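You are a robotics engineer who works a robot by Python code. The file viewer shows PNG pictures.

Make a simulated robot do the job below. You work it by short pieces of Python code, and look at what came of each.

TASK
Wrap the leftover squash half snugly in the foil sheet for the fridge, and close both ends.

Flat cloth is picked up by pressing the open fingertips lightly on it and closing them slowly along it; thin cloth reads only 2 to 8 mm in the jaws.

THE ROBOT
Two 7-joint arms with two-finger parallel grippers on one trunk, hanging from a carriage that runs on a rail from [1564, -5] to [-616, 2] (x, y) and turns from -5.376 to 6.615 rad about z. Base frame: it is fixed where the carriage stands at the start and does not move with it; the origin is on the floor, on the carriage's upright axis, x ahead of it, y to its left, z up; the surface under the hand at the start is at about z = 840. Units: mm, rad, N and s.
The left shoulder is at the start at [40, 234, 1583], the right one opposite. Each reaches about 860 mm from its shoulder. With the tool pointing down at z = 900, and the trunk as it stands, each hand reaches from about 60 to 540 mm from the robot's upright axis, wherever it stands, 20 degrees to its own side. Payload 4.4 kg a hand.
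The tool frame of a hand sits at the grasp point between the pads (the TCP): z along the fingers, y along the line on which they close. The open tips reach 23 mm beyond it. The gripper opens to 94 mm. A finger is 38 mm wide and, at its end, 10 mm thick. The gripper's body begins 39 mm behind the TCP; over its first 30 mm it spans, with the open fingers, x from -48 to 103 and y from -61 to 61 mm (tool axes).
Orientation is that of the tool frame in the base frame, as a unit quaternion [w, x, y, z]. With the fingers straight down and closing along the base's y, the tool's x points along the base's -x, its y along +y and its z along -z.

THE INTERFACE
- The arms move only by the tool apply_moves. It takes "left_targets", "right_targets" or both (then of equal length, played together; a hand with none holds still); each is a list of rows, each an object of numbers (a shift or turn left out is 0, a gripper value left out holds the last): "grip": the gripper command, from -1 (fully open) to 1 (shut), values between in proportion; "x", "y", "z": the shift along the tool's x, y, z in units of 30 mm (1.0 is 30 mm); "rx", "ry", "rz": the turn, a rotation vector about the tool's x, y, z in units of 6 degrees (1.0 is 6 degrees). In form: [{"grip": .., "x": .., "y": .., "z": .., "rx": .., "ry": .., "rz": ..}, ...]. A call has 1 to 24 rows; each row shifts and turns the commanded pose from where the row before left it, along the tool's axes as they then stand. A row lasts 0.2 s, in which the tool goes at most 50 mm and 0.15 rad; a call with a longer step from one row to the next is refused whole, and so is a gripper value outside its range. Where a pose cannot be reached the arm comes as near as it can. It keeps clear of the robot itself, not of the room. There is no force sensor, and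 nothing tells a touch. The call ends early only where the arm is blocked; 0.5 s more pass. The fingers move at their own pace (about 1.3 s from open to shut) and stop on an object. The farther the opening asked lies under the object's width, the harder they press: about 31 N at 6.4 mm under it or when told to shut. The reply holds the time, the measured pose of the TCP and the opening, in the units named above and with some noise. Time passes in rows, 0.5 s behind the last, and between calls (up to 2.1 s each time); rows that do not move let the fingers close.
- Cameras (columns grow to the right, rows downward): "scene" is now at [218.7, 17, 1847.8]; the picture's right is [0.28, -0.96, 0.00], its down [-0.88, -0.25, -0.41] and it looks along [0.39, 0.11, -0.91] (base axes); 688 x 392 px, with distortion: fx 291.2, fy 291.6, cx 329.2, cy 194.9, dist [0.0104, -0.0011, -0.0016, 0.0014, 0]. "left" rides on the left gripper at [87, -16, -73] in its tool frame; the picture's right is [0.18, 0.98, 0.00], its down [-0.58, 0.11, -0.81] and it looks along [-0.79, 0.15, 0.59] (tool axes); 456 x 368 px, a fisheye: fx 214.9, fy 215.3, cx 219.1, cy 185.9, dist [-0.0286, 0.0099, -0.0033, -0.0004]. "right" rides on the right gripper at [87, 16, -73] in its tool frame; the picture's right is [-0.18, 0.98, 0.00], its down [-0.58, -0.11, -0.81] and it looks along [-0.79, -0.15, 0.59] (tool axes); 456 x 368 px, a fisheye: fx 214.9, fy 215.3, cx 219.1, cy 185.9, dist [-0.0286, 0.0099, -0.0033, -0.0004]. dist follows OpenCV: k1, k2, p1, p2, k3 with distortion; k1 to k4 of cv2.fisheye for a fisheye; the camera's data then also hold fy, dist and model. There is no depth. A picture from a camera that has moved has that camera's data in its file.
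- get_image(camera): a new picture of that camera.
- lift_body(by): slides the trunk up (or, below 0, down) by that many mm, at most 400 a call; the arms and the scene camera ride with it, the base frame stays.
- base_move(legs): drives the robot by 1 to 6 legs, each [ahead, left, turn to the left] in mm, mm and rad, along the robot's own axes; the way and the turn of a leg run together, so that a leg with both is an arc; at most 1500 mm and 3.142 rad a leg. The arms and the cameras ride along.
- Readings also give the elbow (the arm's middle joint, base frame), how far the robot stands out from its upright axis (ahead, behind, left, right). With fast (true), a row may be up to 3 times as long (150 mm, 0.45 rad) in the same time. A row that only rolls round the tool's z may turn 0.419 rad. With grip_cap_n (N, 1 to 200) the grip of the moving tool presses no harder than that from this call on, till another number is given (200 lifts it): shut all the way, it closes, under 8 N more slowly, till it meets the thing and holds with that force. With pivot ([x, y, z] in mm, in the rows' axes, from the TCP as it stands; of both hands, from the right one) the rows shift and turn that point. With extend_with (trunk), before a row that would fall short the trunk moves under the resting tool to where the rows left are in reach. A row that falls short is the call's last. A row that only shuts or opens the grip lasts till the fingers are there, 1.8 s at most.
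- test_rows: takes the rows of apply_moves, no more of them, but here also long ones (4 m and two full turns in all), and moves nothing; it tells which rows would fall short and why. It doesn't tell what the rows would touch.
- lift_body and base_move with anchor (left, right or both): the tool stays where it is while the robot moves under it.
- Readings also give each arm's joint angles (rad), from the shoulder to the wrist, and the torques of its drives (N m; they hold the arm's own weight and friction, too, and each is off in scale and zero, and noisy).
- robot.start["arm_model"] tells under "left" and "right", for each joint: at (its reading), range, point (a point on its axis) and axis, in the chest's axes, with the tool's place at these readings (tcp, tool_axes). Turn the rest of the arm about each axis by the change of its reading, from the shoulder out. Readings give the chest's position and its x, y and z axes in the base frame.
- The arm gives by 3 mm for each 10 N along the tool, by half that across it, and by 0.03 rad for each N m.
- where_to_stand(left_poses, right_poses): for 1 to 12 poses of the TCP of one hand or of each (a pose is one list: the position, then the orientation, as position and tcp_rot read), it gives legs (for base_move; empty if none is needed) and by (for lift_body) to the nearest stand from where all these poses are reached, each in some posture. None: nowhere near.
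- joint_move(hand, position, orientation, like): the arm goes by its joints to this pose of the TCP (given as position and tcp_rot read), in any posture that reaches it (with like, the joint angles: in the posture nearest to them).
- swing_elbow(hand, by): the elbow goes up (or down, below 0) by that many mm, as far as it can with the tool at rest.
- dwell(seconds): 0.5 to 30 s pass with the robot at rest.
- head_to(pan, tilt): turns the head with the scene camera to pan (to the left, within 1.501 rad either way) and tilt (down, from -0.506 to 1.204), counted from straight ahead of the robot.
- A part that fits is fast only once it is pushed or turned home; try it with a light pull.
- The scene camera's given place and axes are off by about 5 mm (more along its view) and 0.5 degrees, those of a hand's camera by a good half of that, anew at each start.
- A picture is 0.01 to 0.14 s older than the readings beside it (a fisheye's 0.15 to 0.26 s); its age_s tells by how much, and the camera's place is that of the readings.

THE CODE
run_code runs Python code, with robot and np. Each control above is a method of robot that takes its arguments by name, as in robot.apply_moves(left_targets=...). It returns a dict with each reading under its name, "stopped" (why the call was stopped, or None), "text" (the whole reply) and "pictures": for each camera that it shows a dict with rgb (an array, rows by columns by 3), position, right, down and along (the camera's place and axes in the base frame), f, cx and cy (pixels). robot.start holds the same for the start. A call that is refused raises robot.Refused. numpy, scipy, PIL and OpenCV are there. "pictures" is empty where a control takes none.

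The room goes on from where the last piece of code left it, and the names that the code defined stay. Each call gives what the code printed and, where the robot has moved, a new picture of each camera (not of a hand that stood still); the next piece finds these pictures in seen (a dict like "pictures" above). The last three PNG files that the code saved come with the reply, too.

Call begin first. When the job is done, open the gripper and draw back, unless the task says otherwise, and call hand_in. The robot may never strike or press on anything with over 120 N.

Request:
begin()

```text
The code runs in /workdir/runs/start0.
time_s: 0.0
left_position: [393.8, 284.4, 1165.6]
left_tcp_rot: [0.0, 0.001, 1.0, 0.0]
left_grip_width: 93.8
left_joint angles: [0.106, 0.555, -0.33, 1.976, 0.583, -1.845, 0.499]
left_joint torques: [10.44, 6.21, 4.89, 6.05, 0.12, 0.04, -0.04]
left_elbow: [103.1, 420.9, 1261.8]
right_position: [528.2, -103.8, 1163.3]
right_tcp_rot: [0.0, 0.0, 1.0, -0.001]
right_grip_width: 94.0
right_joint angles: [0.768, 0.358, -1.054, 1.445, 0.817, -1.609, 0.871]
right_joint torques: [17.89, 0.79, 6.42, 4.89, -0.15, -0.11, 0.07]
right_elbow: [304.6, -339.8, 1333.6]
trunk travel left (down, up): [-720.0, 50.0]
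robot x, y, heading: [-1.4, 0.7, 0.004]
stands out: [583.0, 94.0, 503.0, 422.0]
chest position: [0.6, 0.2, 1583.2]
chest axes: [[1.0, 0.0, 0.0], [0.0, 1.0, 0.0], [0.0, 0.0, 1.0]]
head pan, tilt: [0.283, 1.148]
at 0 s; pictures: scene, right, left
```

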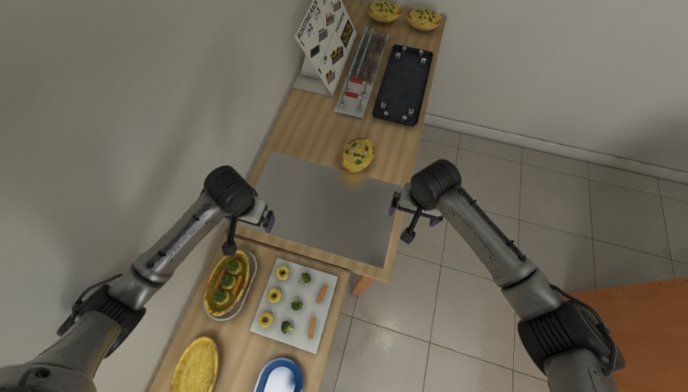

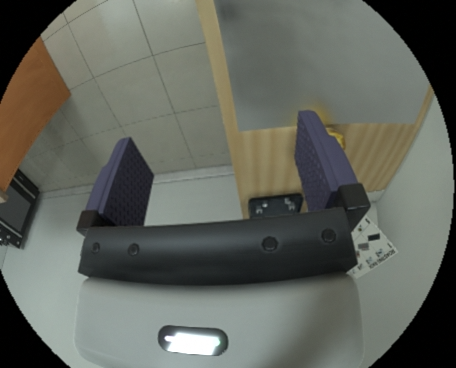

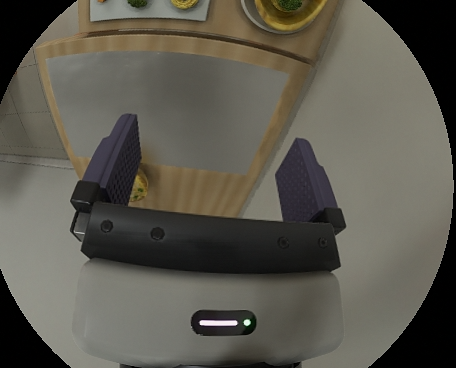

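```python
import numpy as np, cv2
from PIL import Image
print(robot.start.keys())
for k,v in robot.start.items():
    if k not in ('pictures','text'): print(k, v)
for c,p in robot.start['pictures'].items():
    print(c, {k:(v if k!='rgb' else v.shape) for k,v in p.items()})
im=robot.start['pictures']['scene']['rgb']
Image.fromarray(im).resize((688*2,392*2),Image.LANCZOS).save('a.png')
Image.fromarray(im[110:310,220:440]).resize((1100,1000),Image.LANCZOS).save('b.png')
```

```text
dict_keys(['stopped', 'text', 'time_s', 'left_position', 'left_tcp_rot', 'left_grip_width', 'left_joint angles', 'left_joint torques', 'left_elbow', 'right_position', 'right_tcp_rot', 'right_grip_width', 'right_joint angles', 'right_joint torques', 'right_elbow', 'trunk travel left (down, up)', 'robot x, y, heading', 'stands out', 'chest position', 'chest axes', 'head pan, tilt', 'pictures', 'arm_model'])
stopped None
time_s 0.0
left_position [393.8, 284.4, 1165.6]
left_tcp_rot [0.0, 0.001, 1.0, 0.0]
left_grip_width 93.8
left_joint angles [0.106, 0.555, -0.33, 1.976, 0.583, -1.845, 0.499]
left_joint torques [10.44, 6.21, 4.89, 6.05, 0.12, 0.04, -0.04]
left_elbow [103.1, 420.9, 1261.8]
right_position [528.2, -103.8, 1163.3]
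right_tcp_rot [0.0, 0.0, 1.0, -0.001]
right_grip_width 94.0
right_joint angles [0.768, 0.358, -1.054, 1.445, 0.817, -1.609, 0.871]
right_joint torques [17.89, 0.79, 6.42, 4.89, -0.15, -0.11, 0.07]
right_elbow [304.6, -339.8, 1333.6]
trunk travel left (down, up) [-720.0, 50.0]
robot x, y, heading [-1.4, 0.7, 0.004]
stands out [583.0, 94.0, 503.0, 422.0]
chest position [0.6, 0.2, 1583.2]
chest axes [[1.0, 0.0, 0.0], [0.0, 1.0, 0.0], [0.0, 0.0, 1.0]]
head pan, tilt [0.283, 1.148]
arm_model {'left': {'at': [0.10699, 0.55484, -0.32917, 1.97589, 0.58346, -1.84464, 0.49847], 'range': [[-1.15192, 2.96706], [-0.40143, 2.56563], [-2.56563, 2.56563], [0.03491, 2.51327], [-2.86234, 2.86234], [-2.00713, 2.00713], [-3.00197, 3.00197]], 'point': [[40.0, 161.4, 0.0], [40.0, 234.4, 0.0], [50.2, 293.5, -94.9], [104.0, 423.1, -318.6], [206.5, 386.9, -315.6], [393.7, 285.1, -255.8], [393.7, 285.1, -310.8]], 'axis': [[0.0, -1.0, 0.0], [0.9943, 0.0, 0.1067], [-0.0907, -0.5269, 0.8451], [-0.2682, -0.8043, -0.5302], [-0.8457, 0.4601, -0.2702], [-0.478, -0.8784, 0.0002], [0.0003, 0.0001, 1.0]], 'slides': [False, False, False, False, False, False, False], 'tcp': [393.6, 285.0, -417.8], 'tool_axes': [[-1.0, -0.0001, 0.0003], [-0.0001, 1.0, -0.0001], [-0.0003, -0.0001, -1.0]]}, 'right': {'at': [0.76829, 0.35709, -1.05453, 1.44548, 0.81647, -1.61007, 0.87109], 'range': [[-1.15192, 2.96706], [-0.40143, 2.56563], [-2.56563, 2.56563], [0.03491, 2.51327], [-2.86234, 2.86234], [-2.00713, 2.00713], [-3.00197, 3.00197]], 'point': [[40.0, -161.4, 0.0], [40.0, -234.3, 0.0], [113.2, -273.6, -75.7], [301.5, -339.8, -248.4], [386.5, -274.1, -265.7], [528.9, -104.9, -257.0], [528.9, -104.9, -312.0]], 'axis': [[0.0, -1.0, 0.0], [-0.7191, 0.0, -0.6949], [0.6511, -0.3495, -0.6737], [0.5055, -0.4624, 0.7284], [0.6431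, 0.7648, 0.0392], [0.7654, -0.6436, 0.0004], [0.0003, -0.0003, -1.0]], 'slides': [False, False, False, False, False, False, False], 'tcp': [528.9, -104.9, -419.0], 'tool_axes': [[-1.0, -0.0004, -0.0003], [-0.0004, 1.0, -0.0003], [0.0003, -0.0003, -1.0]]}}
scene {'position': array([ 218.7,   17. , 1847.8]), 'right': array([ 0.279 , -0.9603,  0.    ]), 'down': array([-0.8762, -0.2545, -0.4093]), 'along': array([ 0.3931,  0.1142, -0.9124]), 'f': 291.2, 'cx': 329.2, 'cy': 194.9, 'fy': 291.6, 'dist': array([ 0.0104, -0.0011, -0.0016,  0.0014,  0.    ]), 'model': 'radial', 'age_s': 0.032, 'rgb': (392, 688, 3)}
right {'position': array([ 441. ,  -88.7, 1237.3]), 'right': array([ 1.825e-01,  9.832e-01, -2.000e-04]), 'down': array([ 0.5807, -0.1076,  0.807 ]), 'along': array([ 0.7935, -0.1474, -0.5905]), 'f': 214.9, 'cx': 219.1, 'cy': 185.9, 'fy': 215.3, 'dist': array([-0.0286,  0.0099, -0.0033, -0.0004]), 'model': 'fisheye', 'age_s': 0.242, 'rgb': (368, 456, 3)}
left {'position': array([ 306.6,  269.4, 1238.2]), 'right': array([-0.1844,  0.9829, -0.0012]), 'down': array([0.5807, 0.1099, 0.8066]), 'along': array([ 0.7929,  0.1481, -0.591 ]), 'f': 214.9, 'cx': 219.1, 'cy': 185.9, 'fy': 215.3, 'dist': array([-0.0286,  0.0099, -0.0033, -0.0004]), 'model': 'fisheye', 'age_s': 0.179, 'rgb': (368, 456, 3)}
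at 0 s; pictures: a.png, b.png
```

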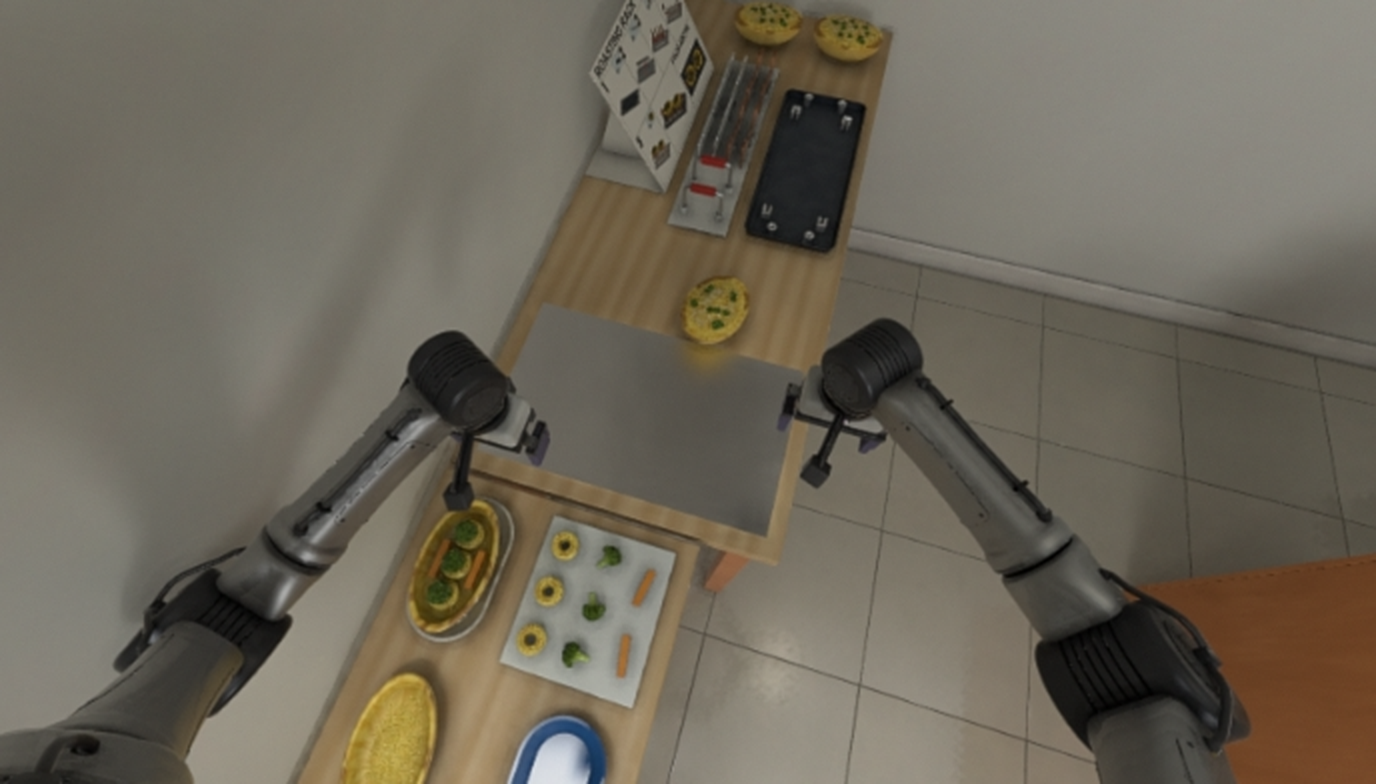

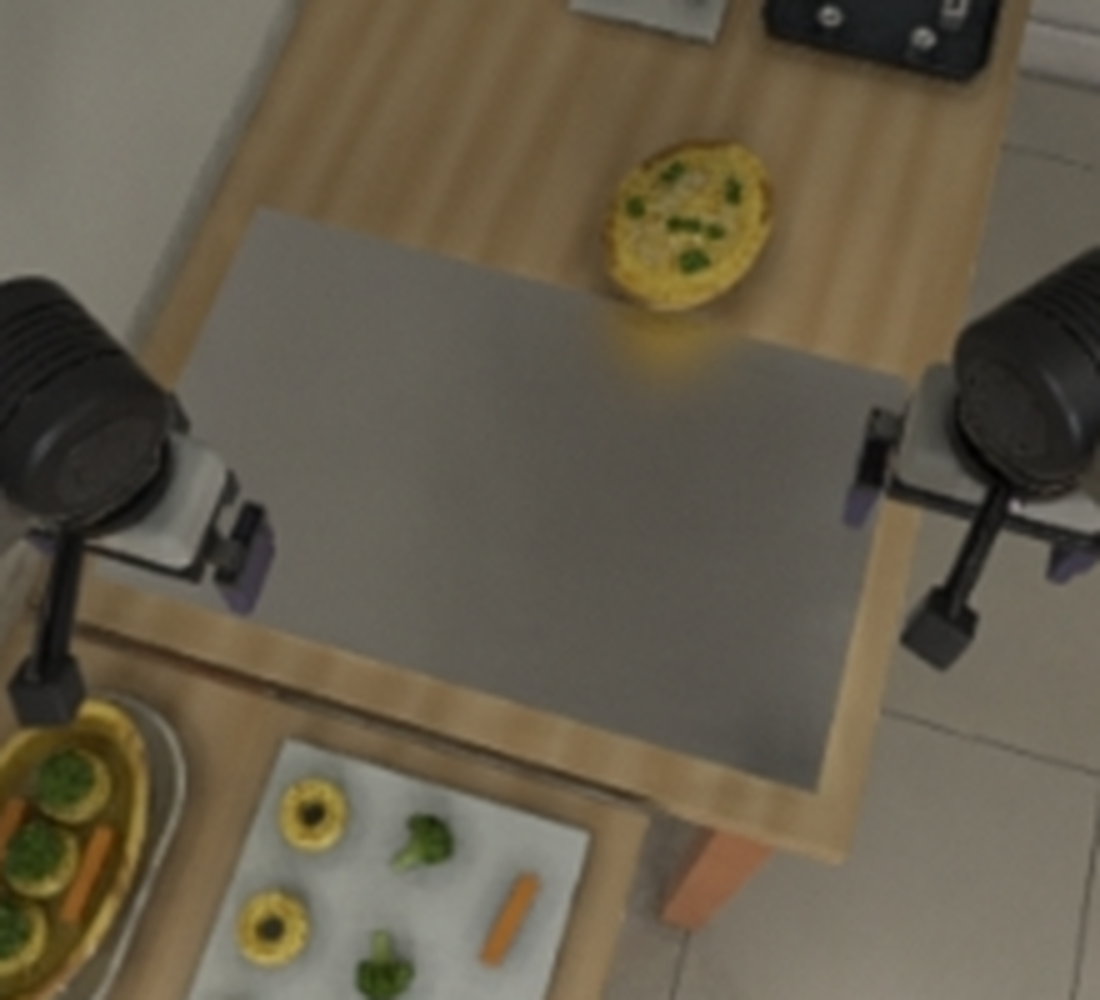

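```python
from scipy.spatial.transform import Rotation as Rot
def cam_R(p): return np.stack([p['right'],p['down'],p['along']],1)
def project(p,P):
    P=np.asarray(P,float); sh=P.shape[:-1]
    Q=(P.reshape(-1,3)-p['position'])@cam_R(p)
    d=np.array(p['dist']); 
    if p['model']=='fisheye':
        r=np.hypot(Q[:,0],Q[:,1]); th=np.arctan2(r,Q[:,2])
        td=th*(1+d[0]*th**2+d[1]*th**4+d[2]*th**6+d[3]*th**8)
        s=td/np.maximum(r,1e-9); x=Q[:,0]*s; y=Q[:,1]*s
        bad=th>1.5
    else:
        z=np.maximum(Q[:,2],1e-6); a=Q[:,0]/z; b=Q[:,1]/z; r2=a*a+b*b
        k=1+d[0]*r2+d[1]*r2**2+d[4]*r2**3
        x=a*k+2*d[2]*a*b+d[3]*(r2+2*a*a); y=b*k+d[2]*(r2+2*b*b)+2*d[3]*a*b
        bad=(Q[:,2]<=0)|(r2>4)
    uv=np.stack([x*p['f']+p['cx'],y*p['fy']+p['cy']],1); uv[bad]=-1e4
    return uv.reshape(sh+(2,))
def ray(p,u,v):
    K=np.array([[p['f'],0,p['cx']],[0,p['fy'],p['cy']],[0,0,1]])
    if p['model']=='fisheye':
        x=(u-p['cx'])/p['f']; y=(v-p['cy'])/p['fy']; td=np.hypot(x,y); th=td; d=p['dist']
        for i in range(20): th=td/(1+d[0]*th**2+d[1]*th**4+d[2]*th**6+d[3]*th**8)
        q=np.array([np.sin(th)*x/max(td,1e-9),np.sin(th)*y/max(td,1e-9),np.cos(th)])
    else:
        a=cv2.undistortPoints(np.array([[[u,v]]],float),K,np.array(p['dist'],float))[0,0]
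        q=np.array([a[0],a[1],1.]); q/=np.linalg.norm(q)
    return cam_R(p)@q
def onz(p,u,v,z):
    r=ray(p,u,v); return p['position']+r*(z-p['position'][2])/r[2]
def tri(obs):
    A=np.zeros((3,3)); b=np.zeros(3)
    for p,u,v in obs:
        r=ray(p,u,v); M=np.eye(3)-np.outer(r,r); A+=M; b+=M@p['position']
    X=np.linalg.solve(A,b)
    return X,[np.round(project(p,X)-[u,v],1) for p,u,v in obs]
def ortho(p,z,xr,yr,s=2,grid=50,name=None):
    # picture: up = +x, left = +y
    xs=np.arange(xr[1],xr[0],-1/s); ys=np.arange(yr[1],yr[0],-1/s)
    X,Y=np.meshgrid(xs,ys,indexing='ij')
    uv=project(p,np.stack([X,Y,np.full_like(X,z)],-1)).astype(np.float32)
    im=cv2.remap(p['rgb'],uv[...,0],uv[...,1],cv2.INTER_CUBIC).copy()
    if grid:
        ov=im.copy()
        for x in range(int(np.ceil(xr[0]/grid))*grid,int(xr[1])+1,grid):
            r=int((xr[1]-x)*s); cv2.line(ov,(0,r),(im.shape[1],r),(0,255,255),1); cv2.putText(im,str(x),(2,r-2),0,0.4,(255,255,0),1);cv2.putText(ov,str(x),(2,r-2),0,0.4,(255,255,0),1)
        for y in range(int(np.ceil(yr[0]/grid))*grid,int(yr[1])+1,grid):
            c=int((yr[1]-y)*s); cv2.line(ov,(c,0),(c,im.shape[0]),(0,255,255),1); cv2.putText(im,str(y),(c+2,12),0,0.4,(255,255,0),1);cv2.putText(ov,str(y),(c+2,12),0,0.4,(255,255,0),1)
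        im=cv2.addWeighted(im,0.75,ov,0.25,0)
    if name: Image.fromarray(im).save(name)
    return im
def crop(p,u0,v0,u1,v1,k,name,gain=1.0):
    im=np.clip(p['rgb'][v0:v1,u0:u1].astype(float)*gain,0,255).astype(np.uint8)
    Image.fromarray(im).resize(((u1-u0)*k,(v1-v0)*k),Image.LANCZOS).save(name)
P0=robot.start['pictures']
ortho(P0['scene'],840,(200,1100),(-200,600),1.3,name='a.png')
ortho(P0['left'],840,(200,1100),(-200,600),1.3,name='b.png')
ortho(P0['right'],840,(200,1100),(-200,600),1.3,name='c.png')
```

```text
at 0 s; pictures: a.png, b.png, c.png
```

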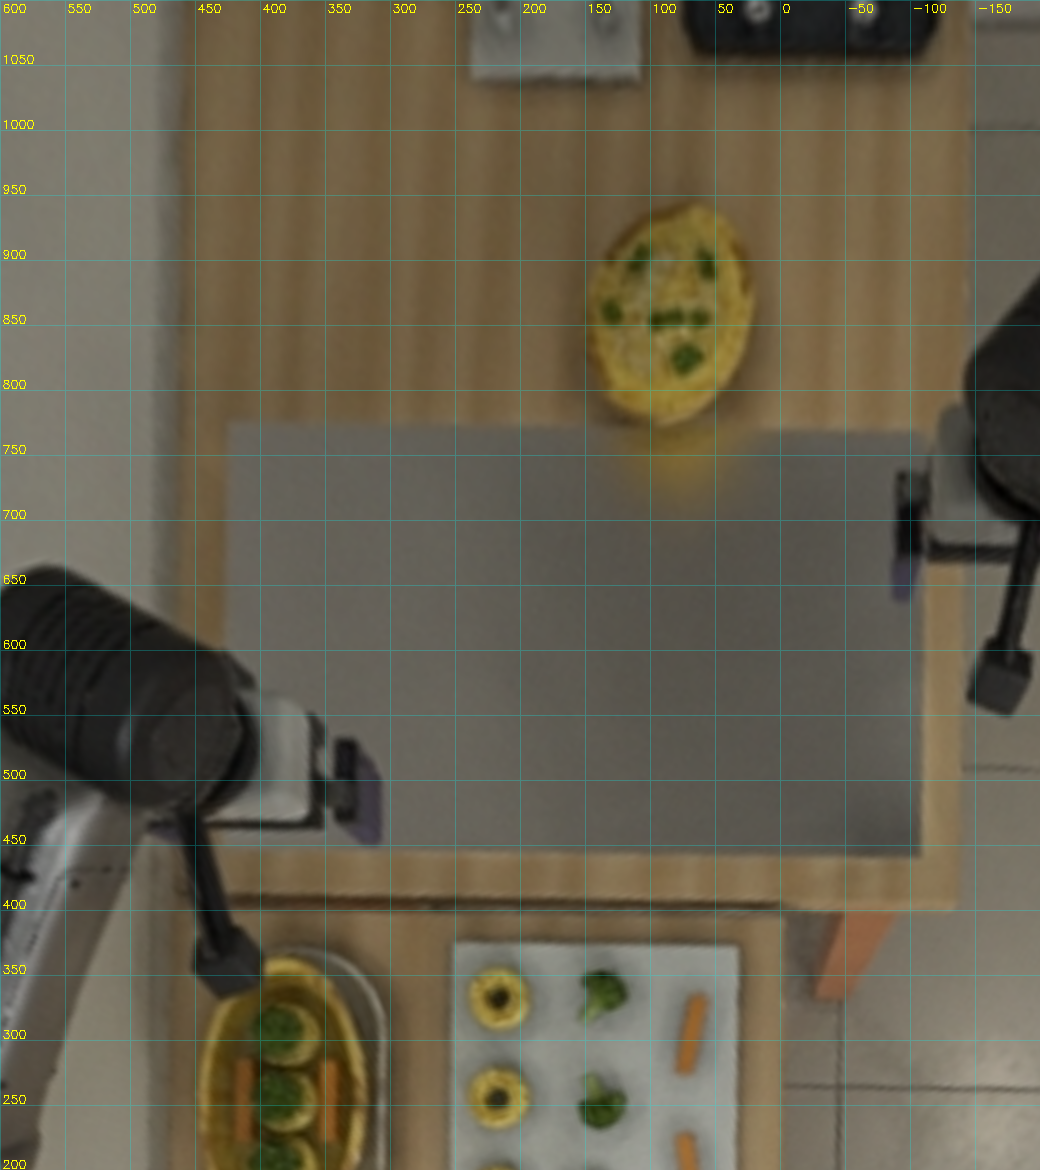

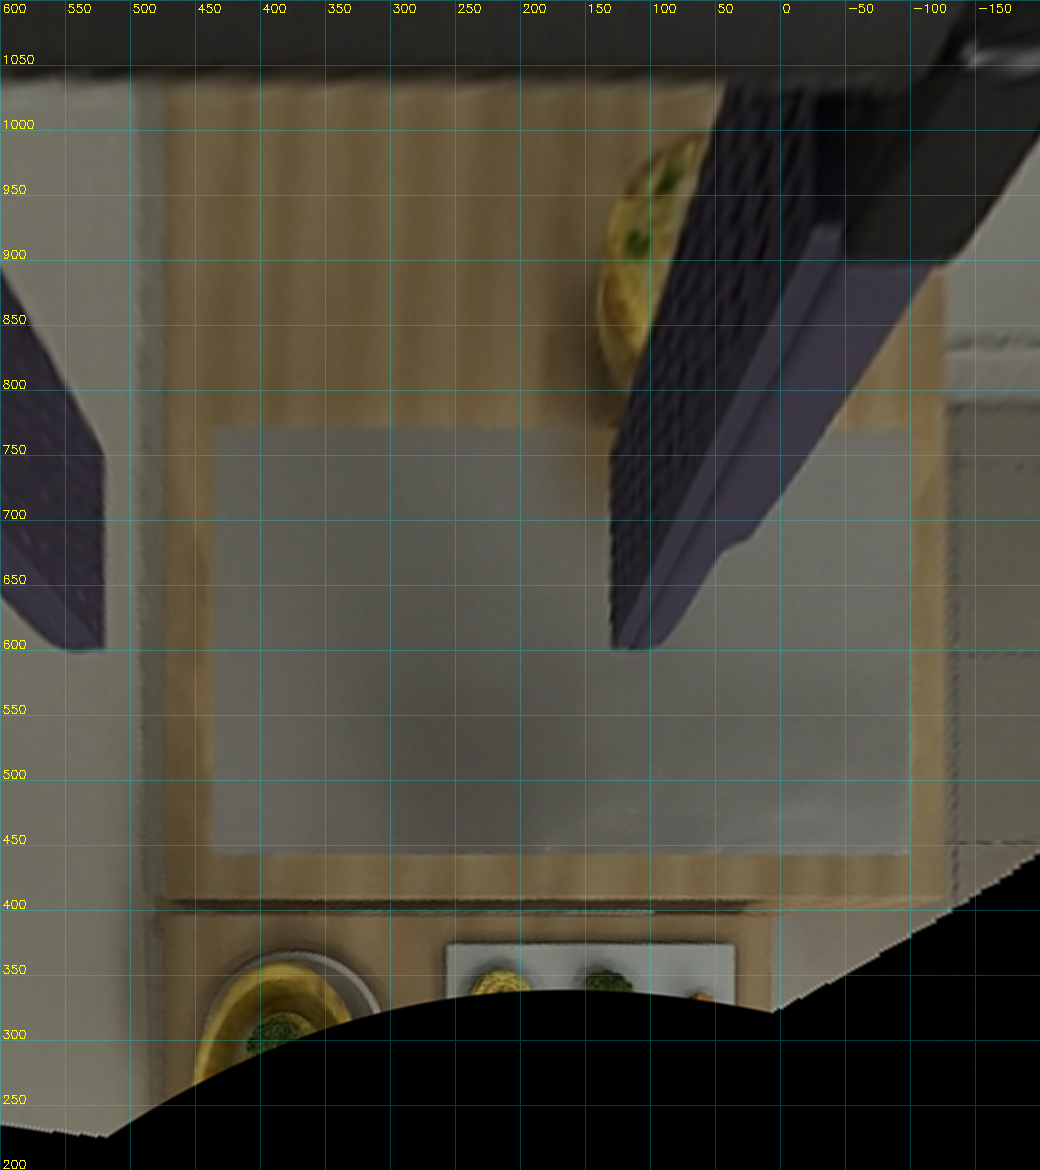

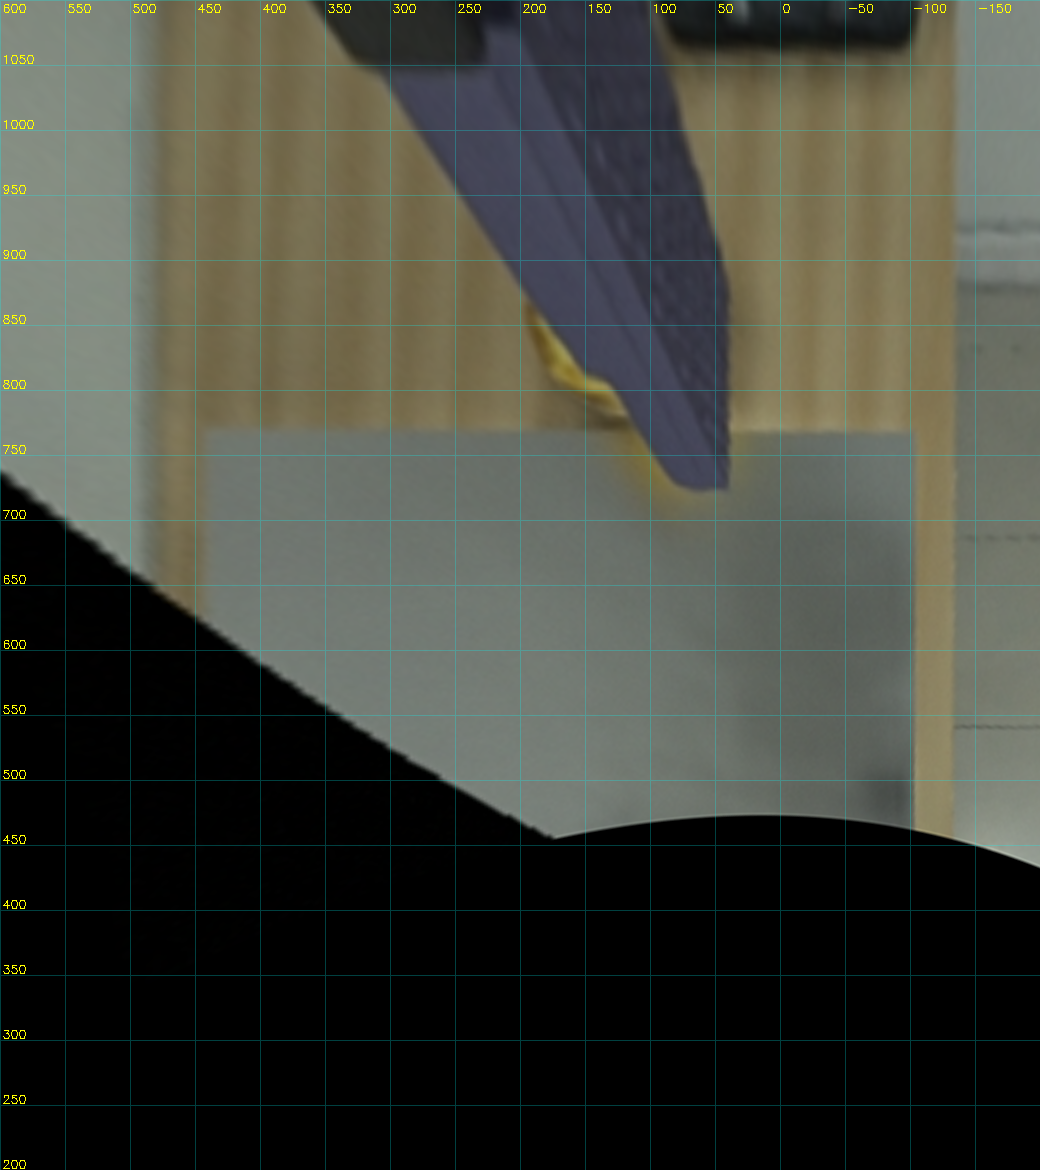

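```python
import time,datetime
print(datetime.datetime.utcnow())
r=robot.head_to(pan=1.2,tilt=0.7); pa=r['pictures'].get('scene') or robot.get_image(camera='scene')['pictures']['scene']
Image.fromarray(pa['rgb']).resize((688*2,392*2),Image.LANCZOS).save('a.png')
r=robot.head_to(pan=0.0,tilt=0.6); pb=r['pictures'].get('scene') or robot.get_image(camera='scene')['pictures']['scene']
Image.fromarray(pb['rgb']).resize((688*2,392*2),Image.LANCZOS).save('b.png')
print(r['text'])
r=robot.head_to(pan=0.1,tilt=1.1)
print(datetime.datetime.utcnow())
```

```text
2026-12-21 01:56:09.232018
time_s: 3.4
left_position: [393.8, 284.4, 1165.6]
left_tcp_rot: [0.0, 0.001, 1.0, 0.0]
left_grip_width: 93.8
left_joint angles: [0.106, 0.555, -0.33, 1.976, 0.583, -1.845, 0.499]
left_joint torques: [10.44, 6.2, 4.83, 6.03, 0.1, 0.04, -0.04]
left_elbow: [103.1, 420.9, 1261.8]
right_position: [528.2, -103.8, 1163.3]
right_tcp_rot: [0.0, 0.0, 1.0, -0.001]
right_grip_width: 94.0
right_joint angles: [0.768, 0.358, -1.054, 1.445, 0.817, -1.611, 0.871]
right_joint torques: [18.38, 0.69, 6.9, 5.05, -0.11, -0.18, 0.02]
right_elbow: [304.6, -339.8, 1333.6]
trunk travel left (down, up): [-720.0, 50.0]
robot x, y, heading: [-1.4, 0.7, 0.004]
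stands out: [583.0, 94.0, 503.0, 422.0]
chest position: [0.6, 0.2, 1583.2]
chest axes: [[1.0, 0.0, 0.0], [0.0, 1.0, 0.0], [0.0, 0.0, 1.0]]
head pan, tilt: [0.0, 0.602]
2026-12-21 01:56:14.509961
at 5 s; pictures: scene, a.png, b.png
```

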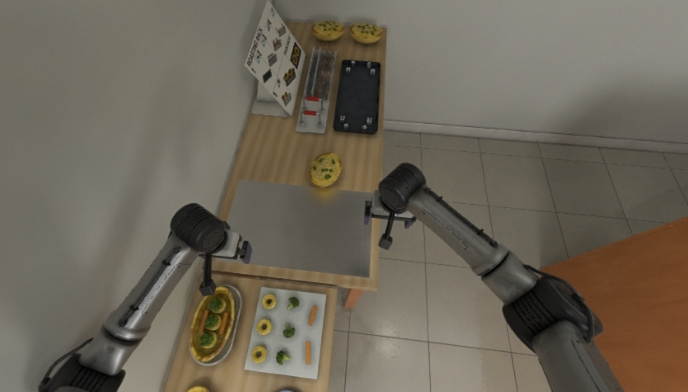

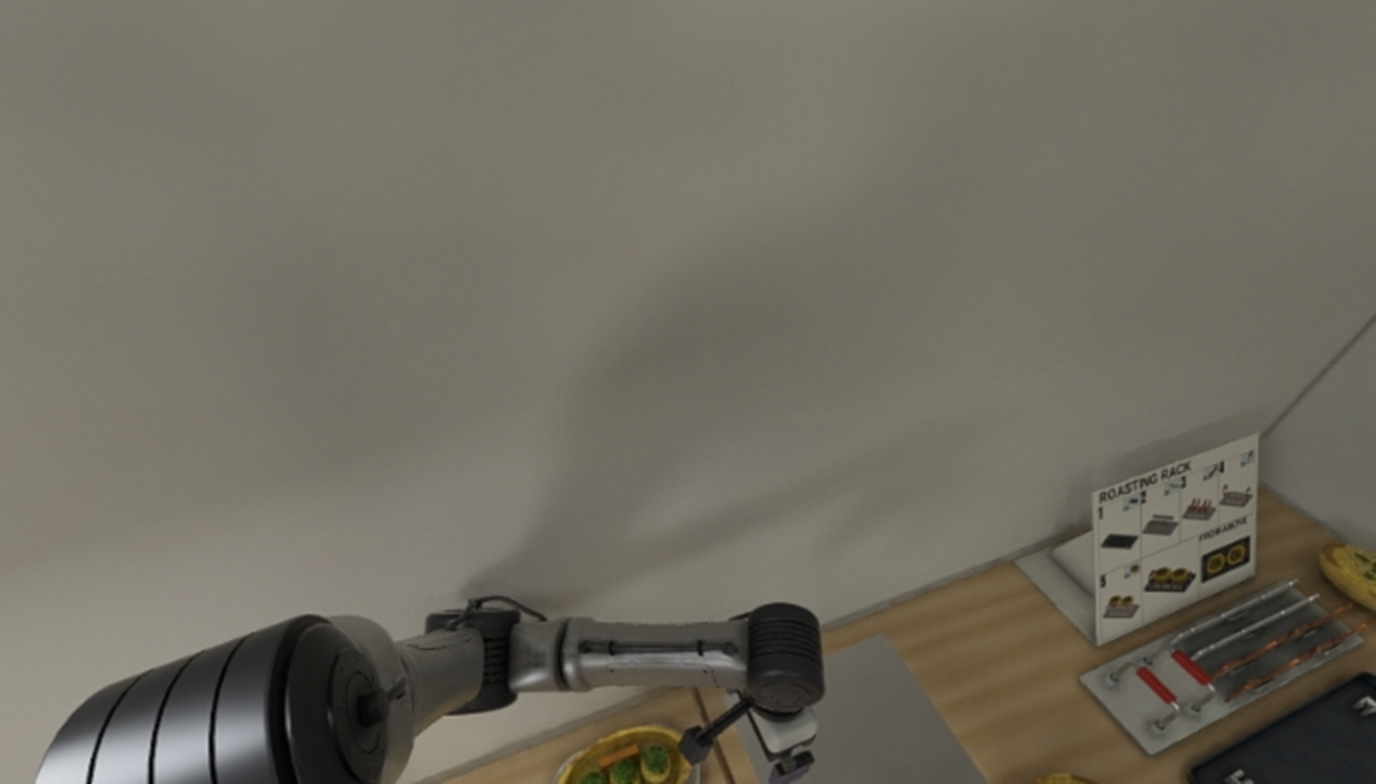

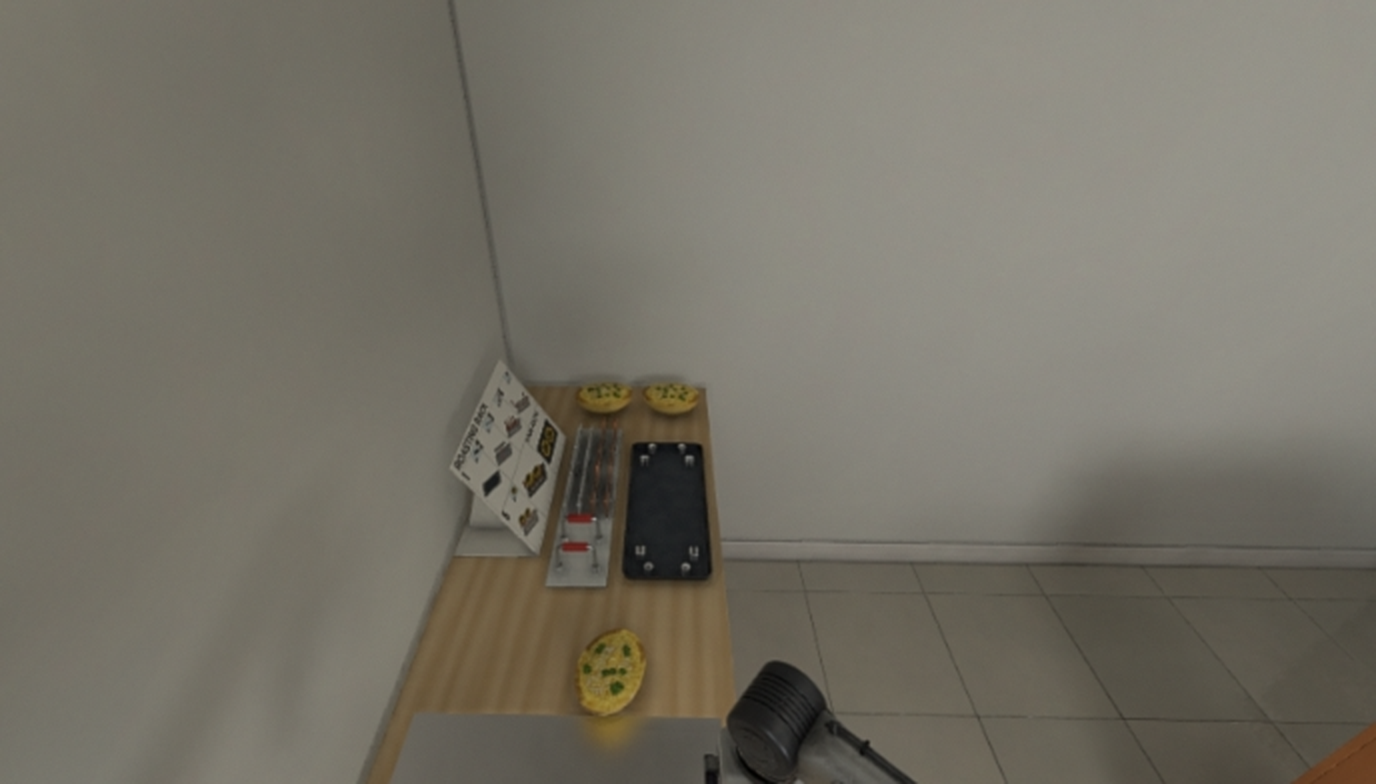

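```python
print('far wall floor', onz(pb,900/2,563/2,0), onz(pb,1300/2,568/2,0))
xw=onz(pb,900/2,563/2,0)[0]
for u,v in [(453,5),(480,190),(505,340)]:
    rr=ray(pb,u/2,v/2)
    for xx in (xw,xw+15): print(pb['position']+rr*(xx-pb['position'][0])/rr[0])
print('table far', onz(pb,706/2,388/2,840), onz(pb,530/2,387/2,840))
print(robot.get_image(camera='right').keys())
import inspect
print([m for m in dir(robot) if not m.startswith('_')])
```

```text
far wall floor [ 1.78238407e+03 -9.64026376e+02  2.27373675e-13] [ 1.76257706e+03 -2.51353746e+03  2.27373675e-13]
[1782.38407271  449.96140538 1856.68966337]
[1797.38407271  454.36966826 1856.35744448]
[1782.38407271  460.24182893 1462.31761155]
[1797.38407271  464.75080891 1458.12173757]
[1782.38407271  462.21684595 1020.54909361]
[1797.38407271  466.74517513 1012.0252223 ]
table far [1791.20680718 -152.29832478  840.        ] [1796.67407237  412.15685931  840.        ]
dict_keys(['stopped', 'text', 'taken', 'pictures'])
['Refused', 'start']
at 5 s; pictures: none, as the robot has not moved
```

```python
from scipy.optimize import least_squares
AM=robot.start['arm_model']
S={k:v for k,v in robot.start.items() if k not in('pictures','text','arm_model')}
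def upd(r):
    for k,v in r.items():
        if k not in('pictures','text','taken'): S[k]=v
    if r.get('stopped'): print('STOPPED:',r['stopped'])
    return r
def q2R(q): return Rot.from_quat([q[1],q[2],q[3],q[0]]).as_matrix()
def R2q(R):
    q=Rot.from_matrix(R).as_quat(); return [float(q[3]),float(q[0]),float(q[1]),float(q[2])]
def fk_chest(h,q):
    m=AM[h]; R=np.eye(3); t=np.zeros(3); pts=[]
    for i in range(7):
        a=np.array(m['axis'][i]); p=np.array(m['point'][i])
        pts.append(R@p+t)
        Ri=Rot.from_rotvec(a/np.linalg.norm(a)*(q[i]-m['at'][i])).as_matrix()
        t=R@(p-Ri@p)+t; R=R@Ri
    return R@np.array(m['tcp'])+t, R@np.array(m['tool_axes']).T, np.array(pts)
def chest(): return np.array(S['chest position']), np.array(S['chest axes']).T
def fk(h,q,ch=None):
    c,C=ch or chest(); p,R,pts=fk_chest(h,q); return C@p+c, C@R, pts@C.T+c
def ik(h,p,R,q0,ch=None,w=0.02):
    rg=np.array(AM[h]['range']); q0=np.clip(q0,rg[:,0]+0.02,rg[:,1]-0.02)
    def f(q):
        pp,RR,_=fk(h,q,ch); return np.r_[(pp-p)/10,Rot.from_matrix(RR@R.T).as_rotvec()*20,w*(q-q0)]
    s=least_squares(f,q0,bounds=(rg[:,0]+0.01,rg[:,1]-0.01)); e=f(s.x)
    return s.x,np.linalg.norm(e[:3])*10,np.linalg.norm(e[3:6])/20
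def pose(h): return np.array(S[h+'_position'],float), q2R(S[h+'_tcp_rot'])
def show():
    for h in('left','right'):
        p,R=pose(h); print(h,p,'z',R[:,2].round(2),'y',R[:,1].round(2),'x',R[:,0].round(2),'w',S[h+'_grip_width'],'\n   q',S[h+'_joint angles'],'elb',S[h+'_elbow'])
    print('t',S['time_s'],'base',S['robot x, y, heading'],'out',S['stands out'],'chest',S['chest position'])
np.set_printoptions(suppress=True,precision=3,linewidth=160)
for h in('left','right'): print(fk(h,S[h+'_joint angles']))
Rd=np.array([[-1,0,0],[0,1,0],[0,0,-1.]])
for h,sg in(('left',1),('right',-1)):
    for p in([300,sg*200,1150],[280,sg*160,1100],[300,sg*234,1050]):
        q,e1,e2=ik(h,np.array(p,float),Rd,np.array([0,0.2,0,1.8,0,-1.8,0]))
        print(h,p,q.round(2),round(e1,1),round(e2,3),fk(h,q)[2][3].round())
```

```text
(array([ 393.622,  285.127, 1164.937]), array([[-1.   , -0.   , -0.002],
       [-0.   ,  1.   ,  0.001],
       [ 0.002,  0.001, -1.   ]]), array([[  40.6  ,  161.6  , 1583.2  ],
       [  40.6  ,  234.6  , 1583.2  ],
       [  50.705,  293.715, 1488.299],
       [ 104.274,  423.331, 1264.553],
       [ 206.751,  387.054, 1267.408],
       [ 393.956,  285.103, 1326.937],
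       [ 393.876,  285.145, 1271.937]]))
(array([ 529.674, -105.247, 1164.001]), array([[-1.   ,  0.001,  0.   ],
       [ 0.001,  1.   ,  0.   ],
       [-0.   ,  0.   , -1.   ]]), array([[  40.6  , -161.2  , 1583.2  ],
       [  40.6  , -234.1  , 1583.2  ],
       [ 113.753, -273.496, 1507.505],
       [ 301.97 , -339.936, 1334.805],
       [ 387.052, -274.359, 1317.441],
       [ 529.681, -105.345, 1326.001],
       [ 529.679, -105.312, 1271.001]]))
left [300, 200, 1150] [-0.21  0.01 -0.12  2.2  -0.01 -1.98  0.11] 0.0 0.0 [  -9.  236. 1211.]
left [280, 160, 1100] [-0.29 -0.03 -0.21  2.09 -0.09 -1.81  0.17] 0.0 0.0 [ -38.  218. 1216.]
left [300, 234, 1050] [-0.26  0.06 -0.05  1.93  0.04 -1.66  0.07] 0.0 0.0 [ -26.  254. 1214.]
right [300, -200, 1150] [-0.21  0.01 -0.12  2.2  -0.01 -1.98  0.11] 0.0 0.0 [  -9. -236. 1211.]
right [280, -160, 1100] [-0.29 -0.03 -0.21  2.09 -0.09 -1.81  0.17] 0.0 0.0 [ -39. -218. 1216.]
right [300, -234, 1050] [-0.26  0.06 -0.05  1.93  0.04 -1.66  0.07] 0.0 0.0 [ -26. -254. 1214.]
at 5 s; pictures: none, as the robot has not moved
```

```python
def jm(h,p,R,like=None):
    kw=dict(hand=h,position=[float(v) for v in p],orientation=R2q(R))
    if like is not None: kw['like']=[float(v) for v in like]
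    return upd(robot.joint_move(**kw))
t0=time.time()
jm('left',[290,190,1090],Rd,[-0.26,0.02,-0.12,2.05,0,-1.8,0.1]); show()
jm('right',[290,-190,1090],Rd,[-0.26,0.02,-0.12,2.05,0,-1.8,0.1]); show()
print(time.time()-t0)
```

```text
left [ 289.5  190.6 1088.4] z [-0.  0. -1.] y [-0.  1.  0.] x [-1. -0.  0.] w 93.8 
   q [-0.276, 0.007, -0.14, 2.056, -0.033, -1.785, 0.131] elb [-31.9, 234.4, 1215.2]
right [ 528.2 -104.  1163.2] z [ 0. -0. -1.] y [ 0.  1. -0.] x [-1.  0. -0.] w 94.0 
   q [0.768, 0.358, -1.054, 1.445, 0.817, -1.611, 0.871] elb [304.6, -339.8, 1333.6]
t 6.6 base [-1.4, 0.7, 0.004] out [583.0, 97.0, 293.0, 422.0] chest [0.6, 0.1, 1583.1]
left [ 289.4  190.3 1090.5] z [-0.  0. -1.] y [-0.  1.  0.] x [-1. -0.  0.] w 93.8 
   q [-0.274, 0.009, -0.141, 2.054, -0.033, -1.787, 0.131] elb [-31.2, 233.3, 1214.0]
right [ 291.4 -190.4 1091.1] z [ 0.  0. -1.] y [-0.  1.  0.] x [-1. -0. -0.] w 94.0 
   q [-0.276, 0.017, -0.145, 2.058, -0.019, -1.78, 0.14] elb [-30.9, -237.3, 1215.4]
t 9.4 base [-1.4, 0.7, 0.004] out [339.0, 97.0, 293.0, 294.0] chest [0.7, 0.2, 1583.2]
2.034715414047241
at 9 s; pictures: scene, right, left
```

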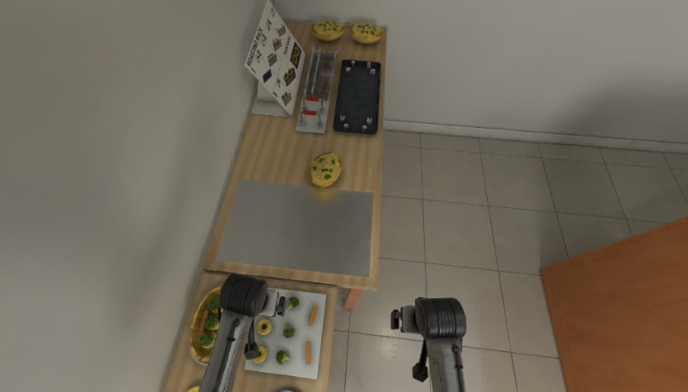

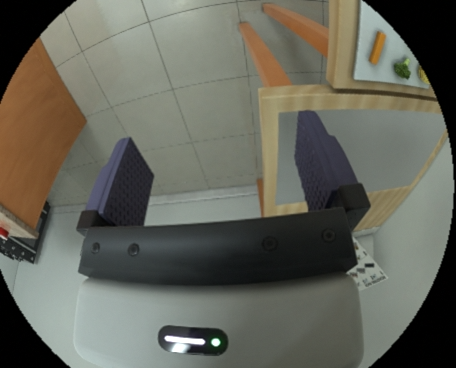

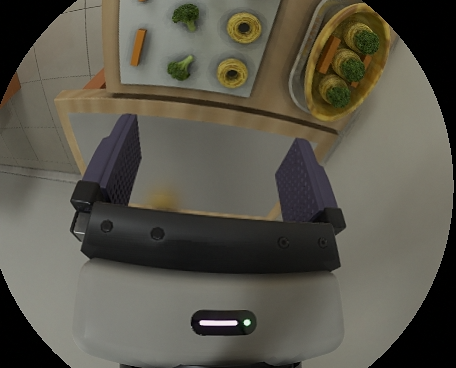

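```python
def pic(c): return robot.get_image(camera=c)['pictures'][c]
pS1=pic('scene')
r=upd(robot.base_move(legs=[[500,0,0]])); show()
upd(robot.head_to(pan=0.0,tilt=1.2))
pS2=pic('scene')
ortho(pS2,840,(400,1100),(-200,520),1.5,name='a.png')
uv=project(pS2,[830,80,880]).astype(int); crop(pS2,uv[0]-45,uv[1]-45,uv[0]+45,uv[1]+45,10,'b.png')
print(uv)
```

```text
left [ 798.  188. 1090.] z [-0.  0. -1.] y [0. 1. 0.] x [-1. -0.  0.] w 93.8 
   q [-0.274, 0.009, -0.141, 2.054, -0.033, -1.787, 0.131] elb [479.5, 233.2, 1211.4]
right [ 797.  -192.4 1091.4] z [ 0.  0. -1.] y [0. 1. 0.] x [-1.  0. -0.] w 94.0 
   q [-0.276, 0.019, -0.147, 2.058, -0.021, -1.78, 0.141] elb [476.6, -240.1, 1210.9]
t 12.6 base [507.7, -2.3, -0.005] out [338.0, 97.0, 293.0, 294.0] chest [507.9, -1.1, 1583.1]
[303 273]
at 14 s; pictures: scene, right, left, a.png, b.png
```

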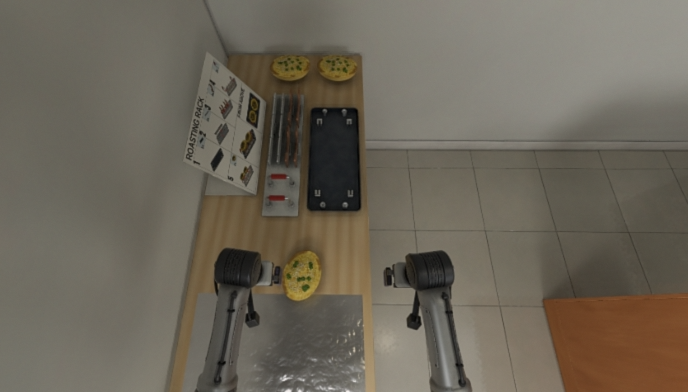

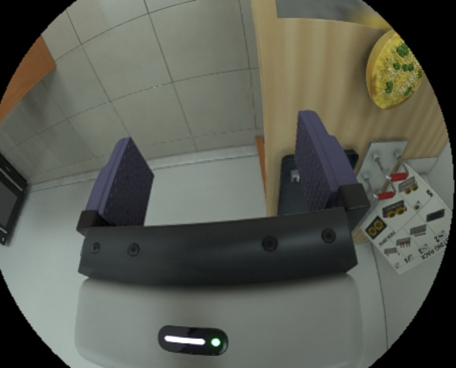

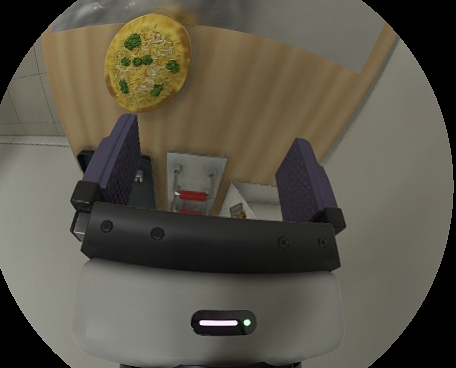

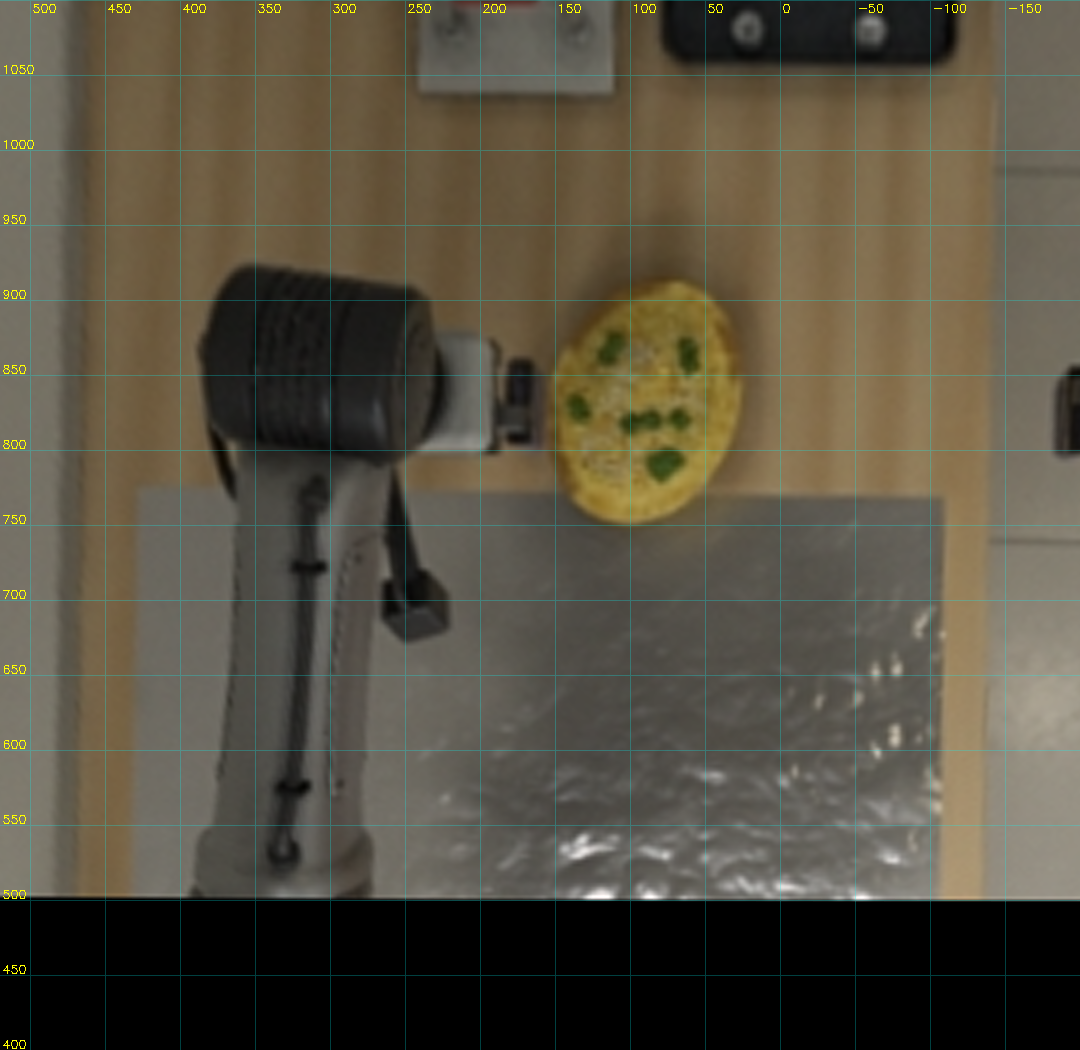

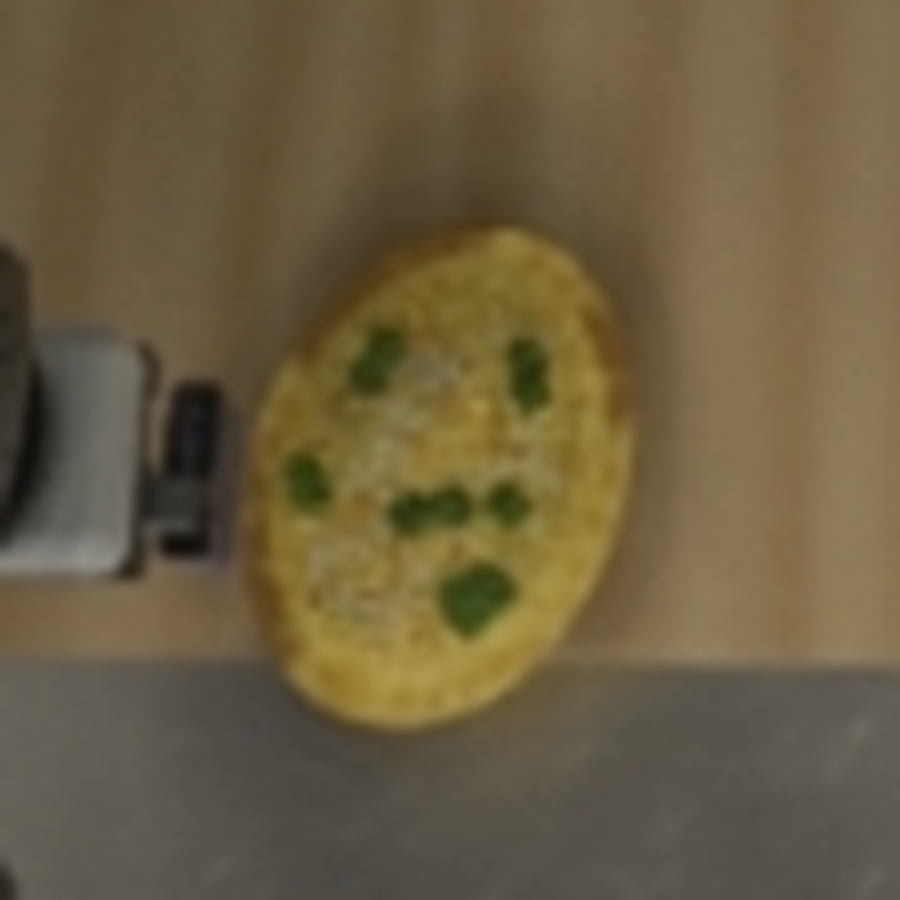

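```python
V={}
V['S0']=P0['scene'];V['S1']=pS1;V['S2']=pS2;V['L2']=seen['left'];V['R2']=seen['right']
r=upd(robot.base_move(legs=[[130,0,0],[0,0,1.5758]])); show()
V['S3']=pic('scene');V['L3']=pic('left');V['R3']=pic('right')
ortho(V['S3'],840,(400,1100),(-200,520),1.5,name='a.png')
crop(V['L2'],90,0,210,120,8,'b.png')
```

```text
left [ 452.   291.8 1089.8] z [-0. -0. -1.] y [-1.    0.02  0.  ] x [-0.02 -1.    0.  ] w 93.8 
   q [-0.274, 0.009, -0.14, 2.056, -0.033, -1.785, 0.131] elb [402.1, -28.8, 1215.8]
right [ 832.1  283.9 1090.4] z [-0.  0. -1.] y [-1.    0.02  0.  ] x [-0.02 -1.   -0.  ] w 94.0 
   q [-0.276, 0.019, -0.147, 2.058, -0.021, -1.78, 0.141] elb [873.7, -41.0, 1214.4]
t 18.6 base [637.9, -3.7, 1.553] out [338.0, 97.0, 293.0, 294.0] chest [635.7, -2.4, 1582.5]
at 19 s; pictures: scene, right, left, a.png, b.png
```

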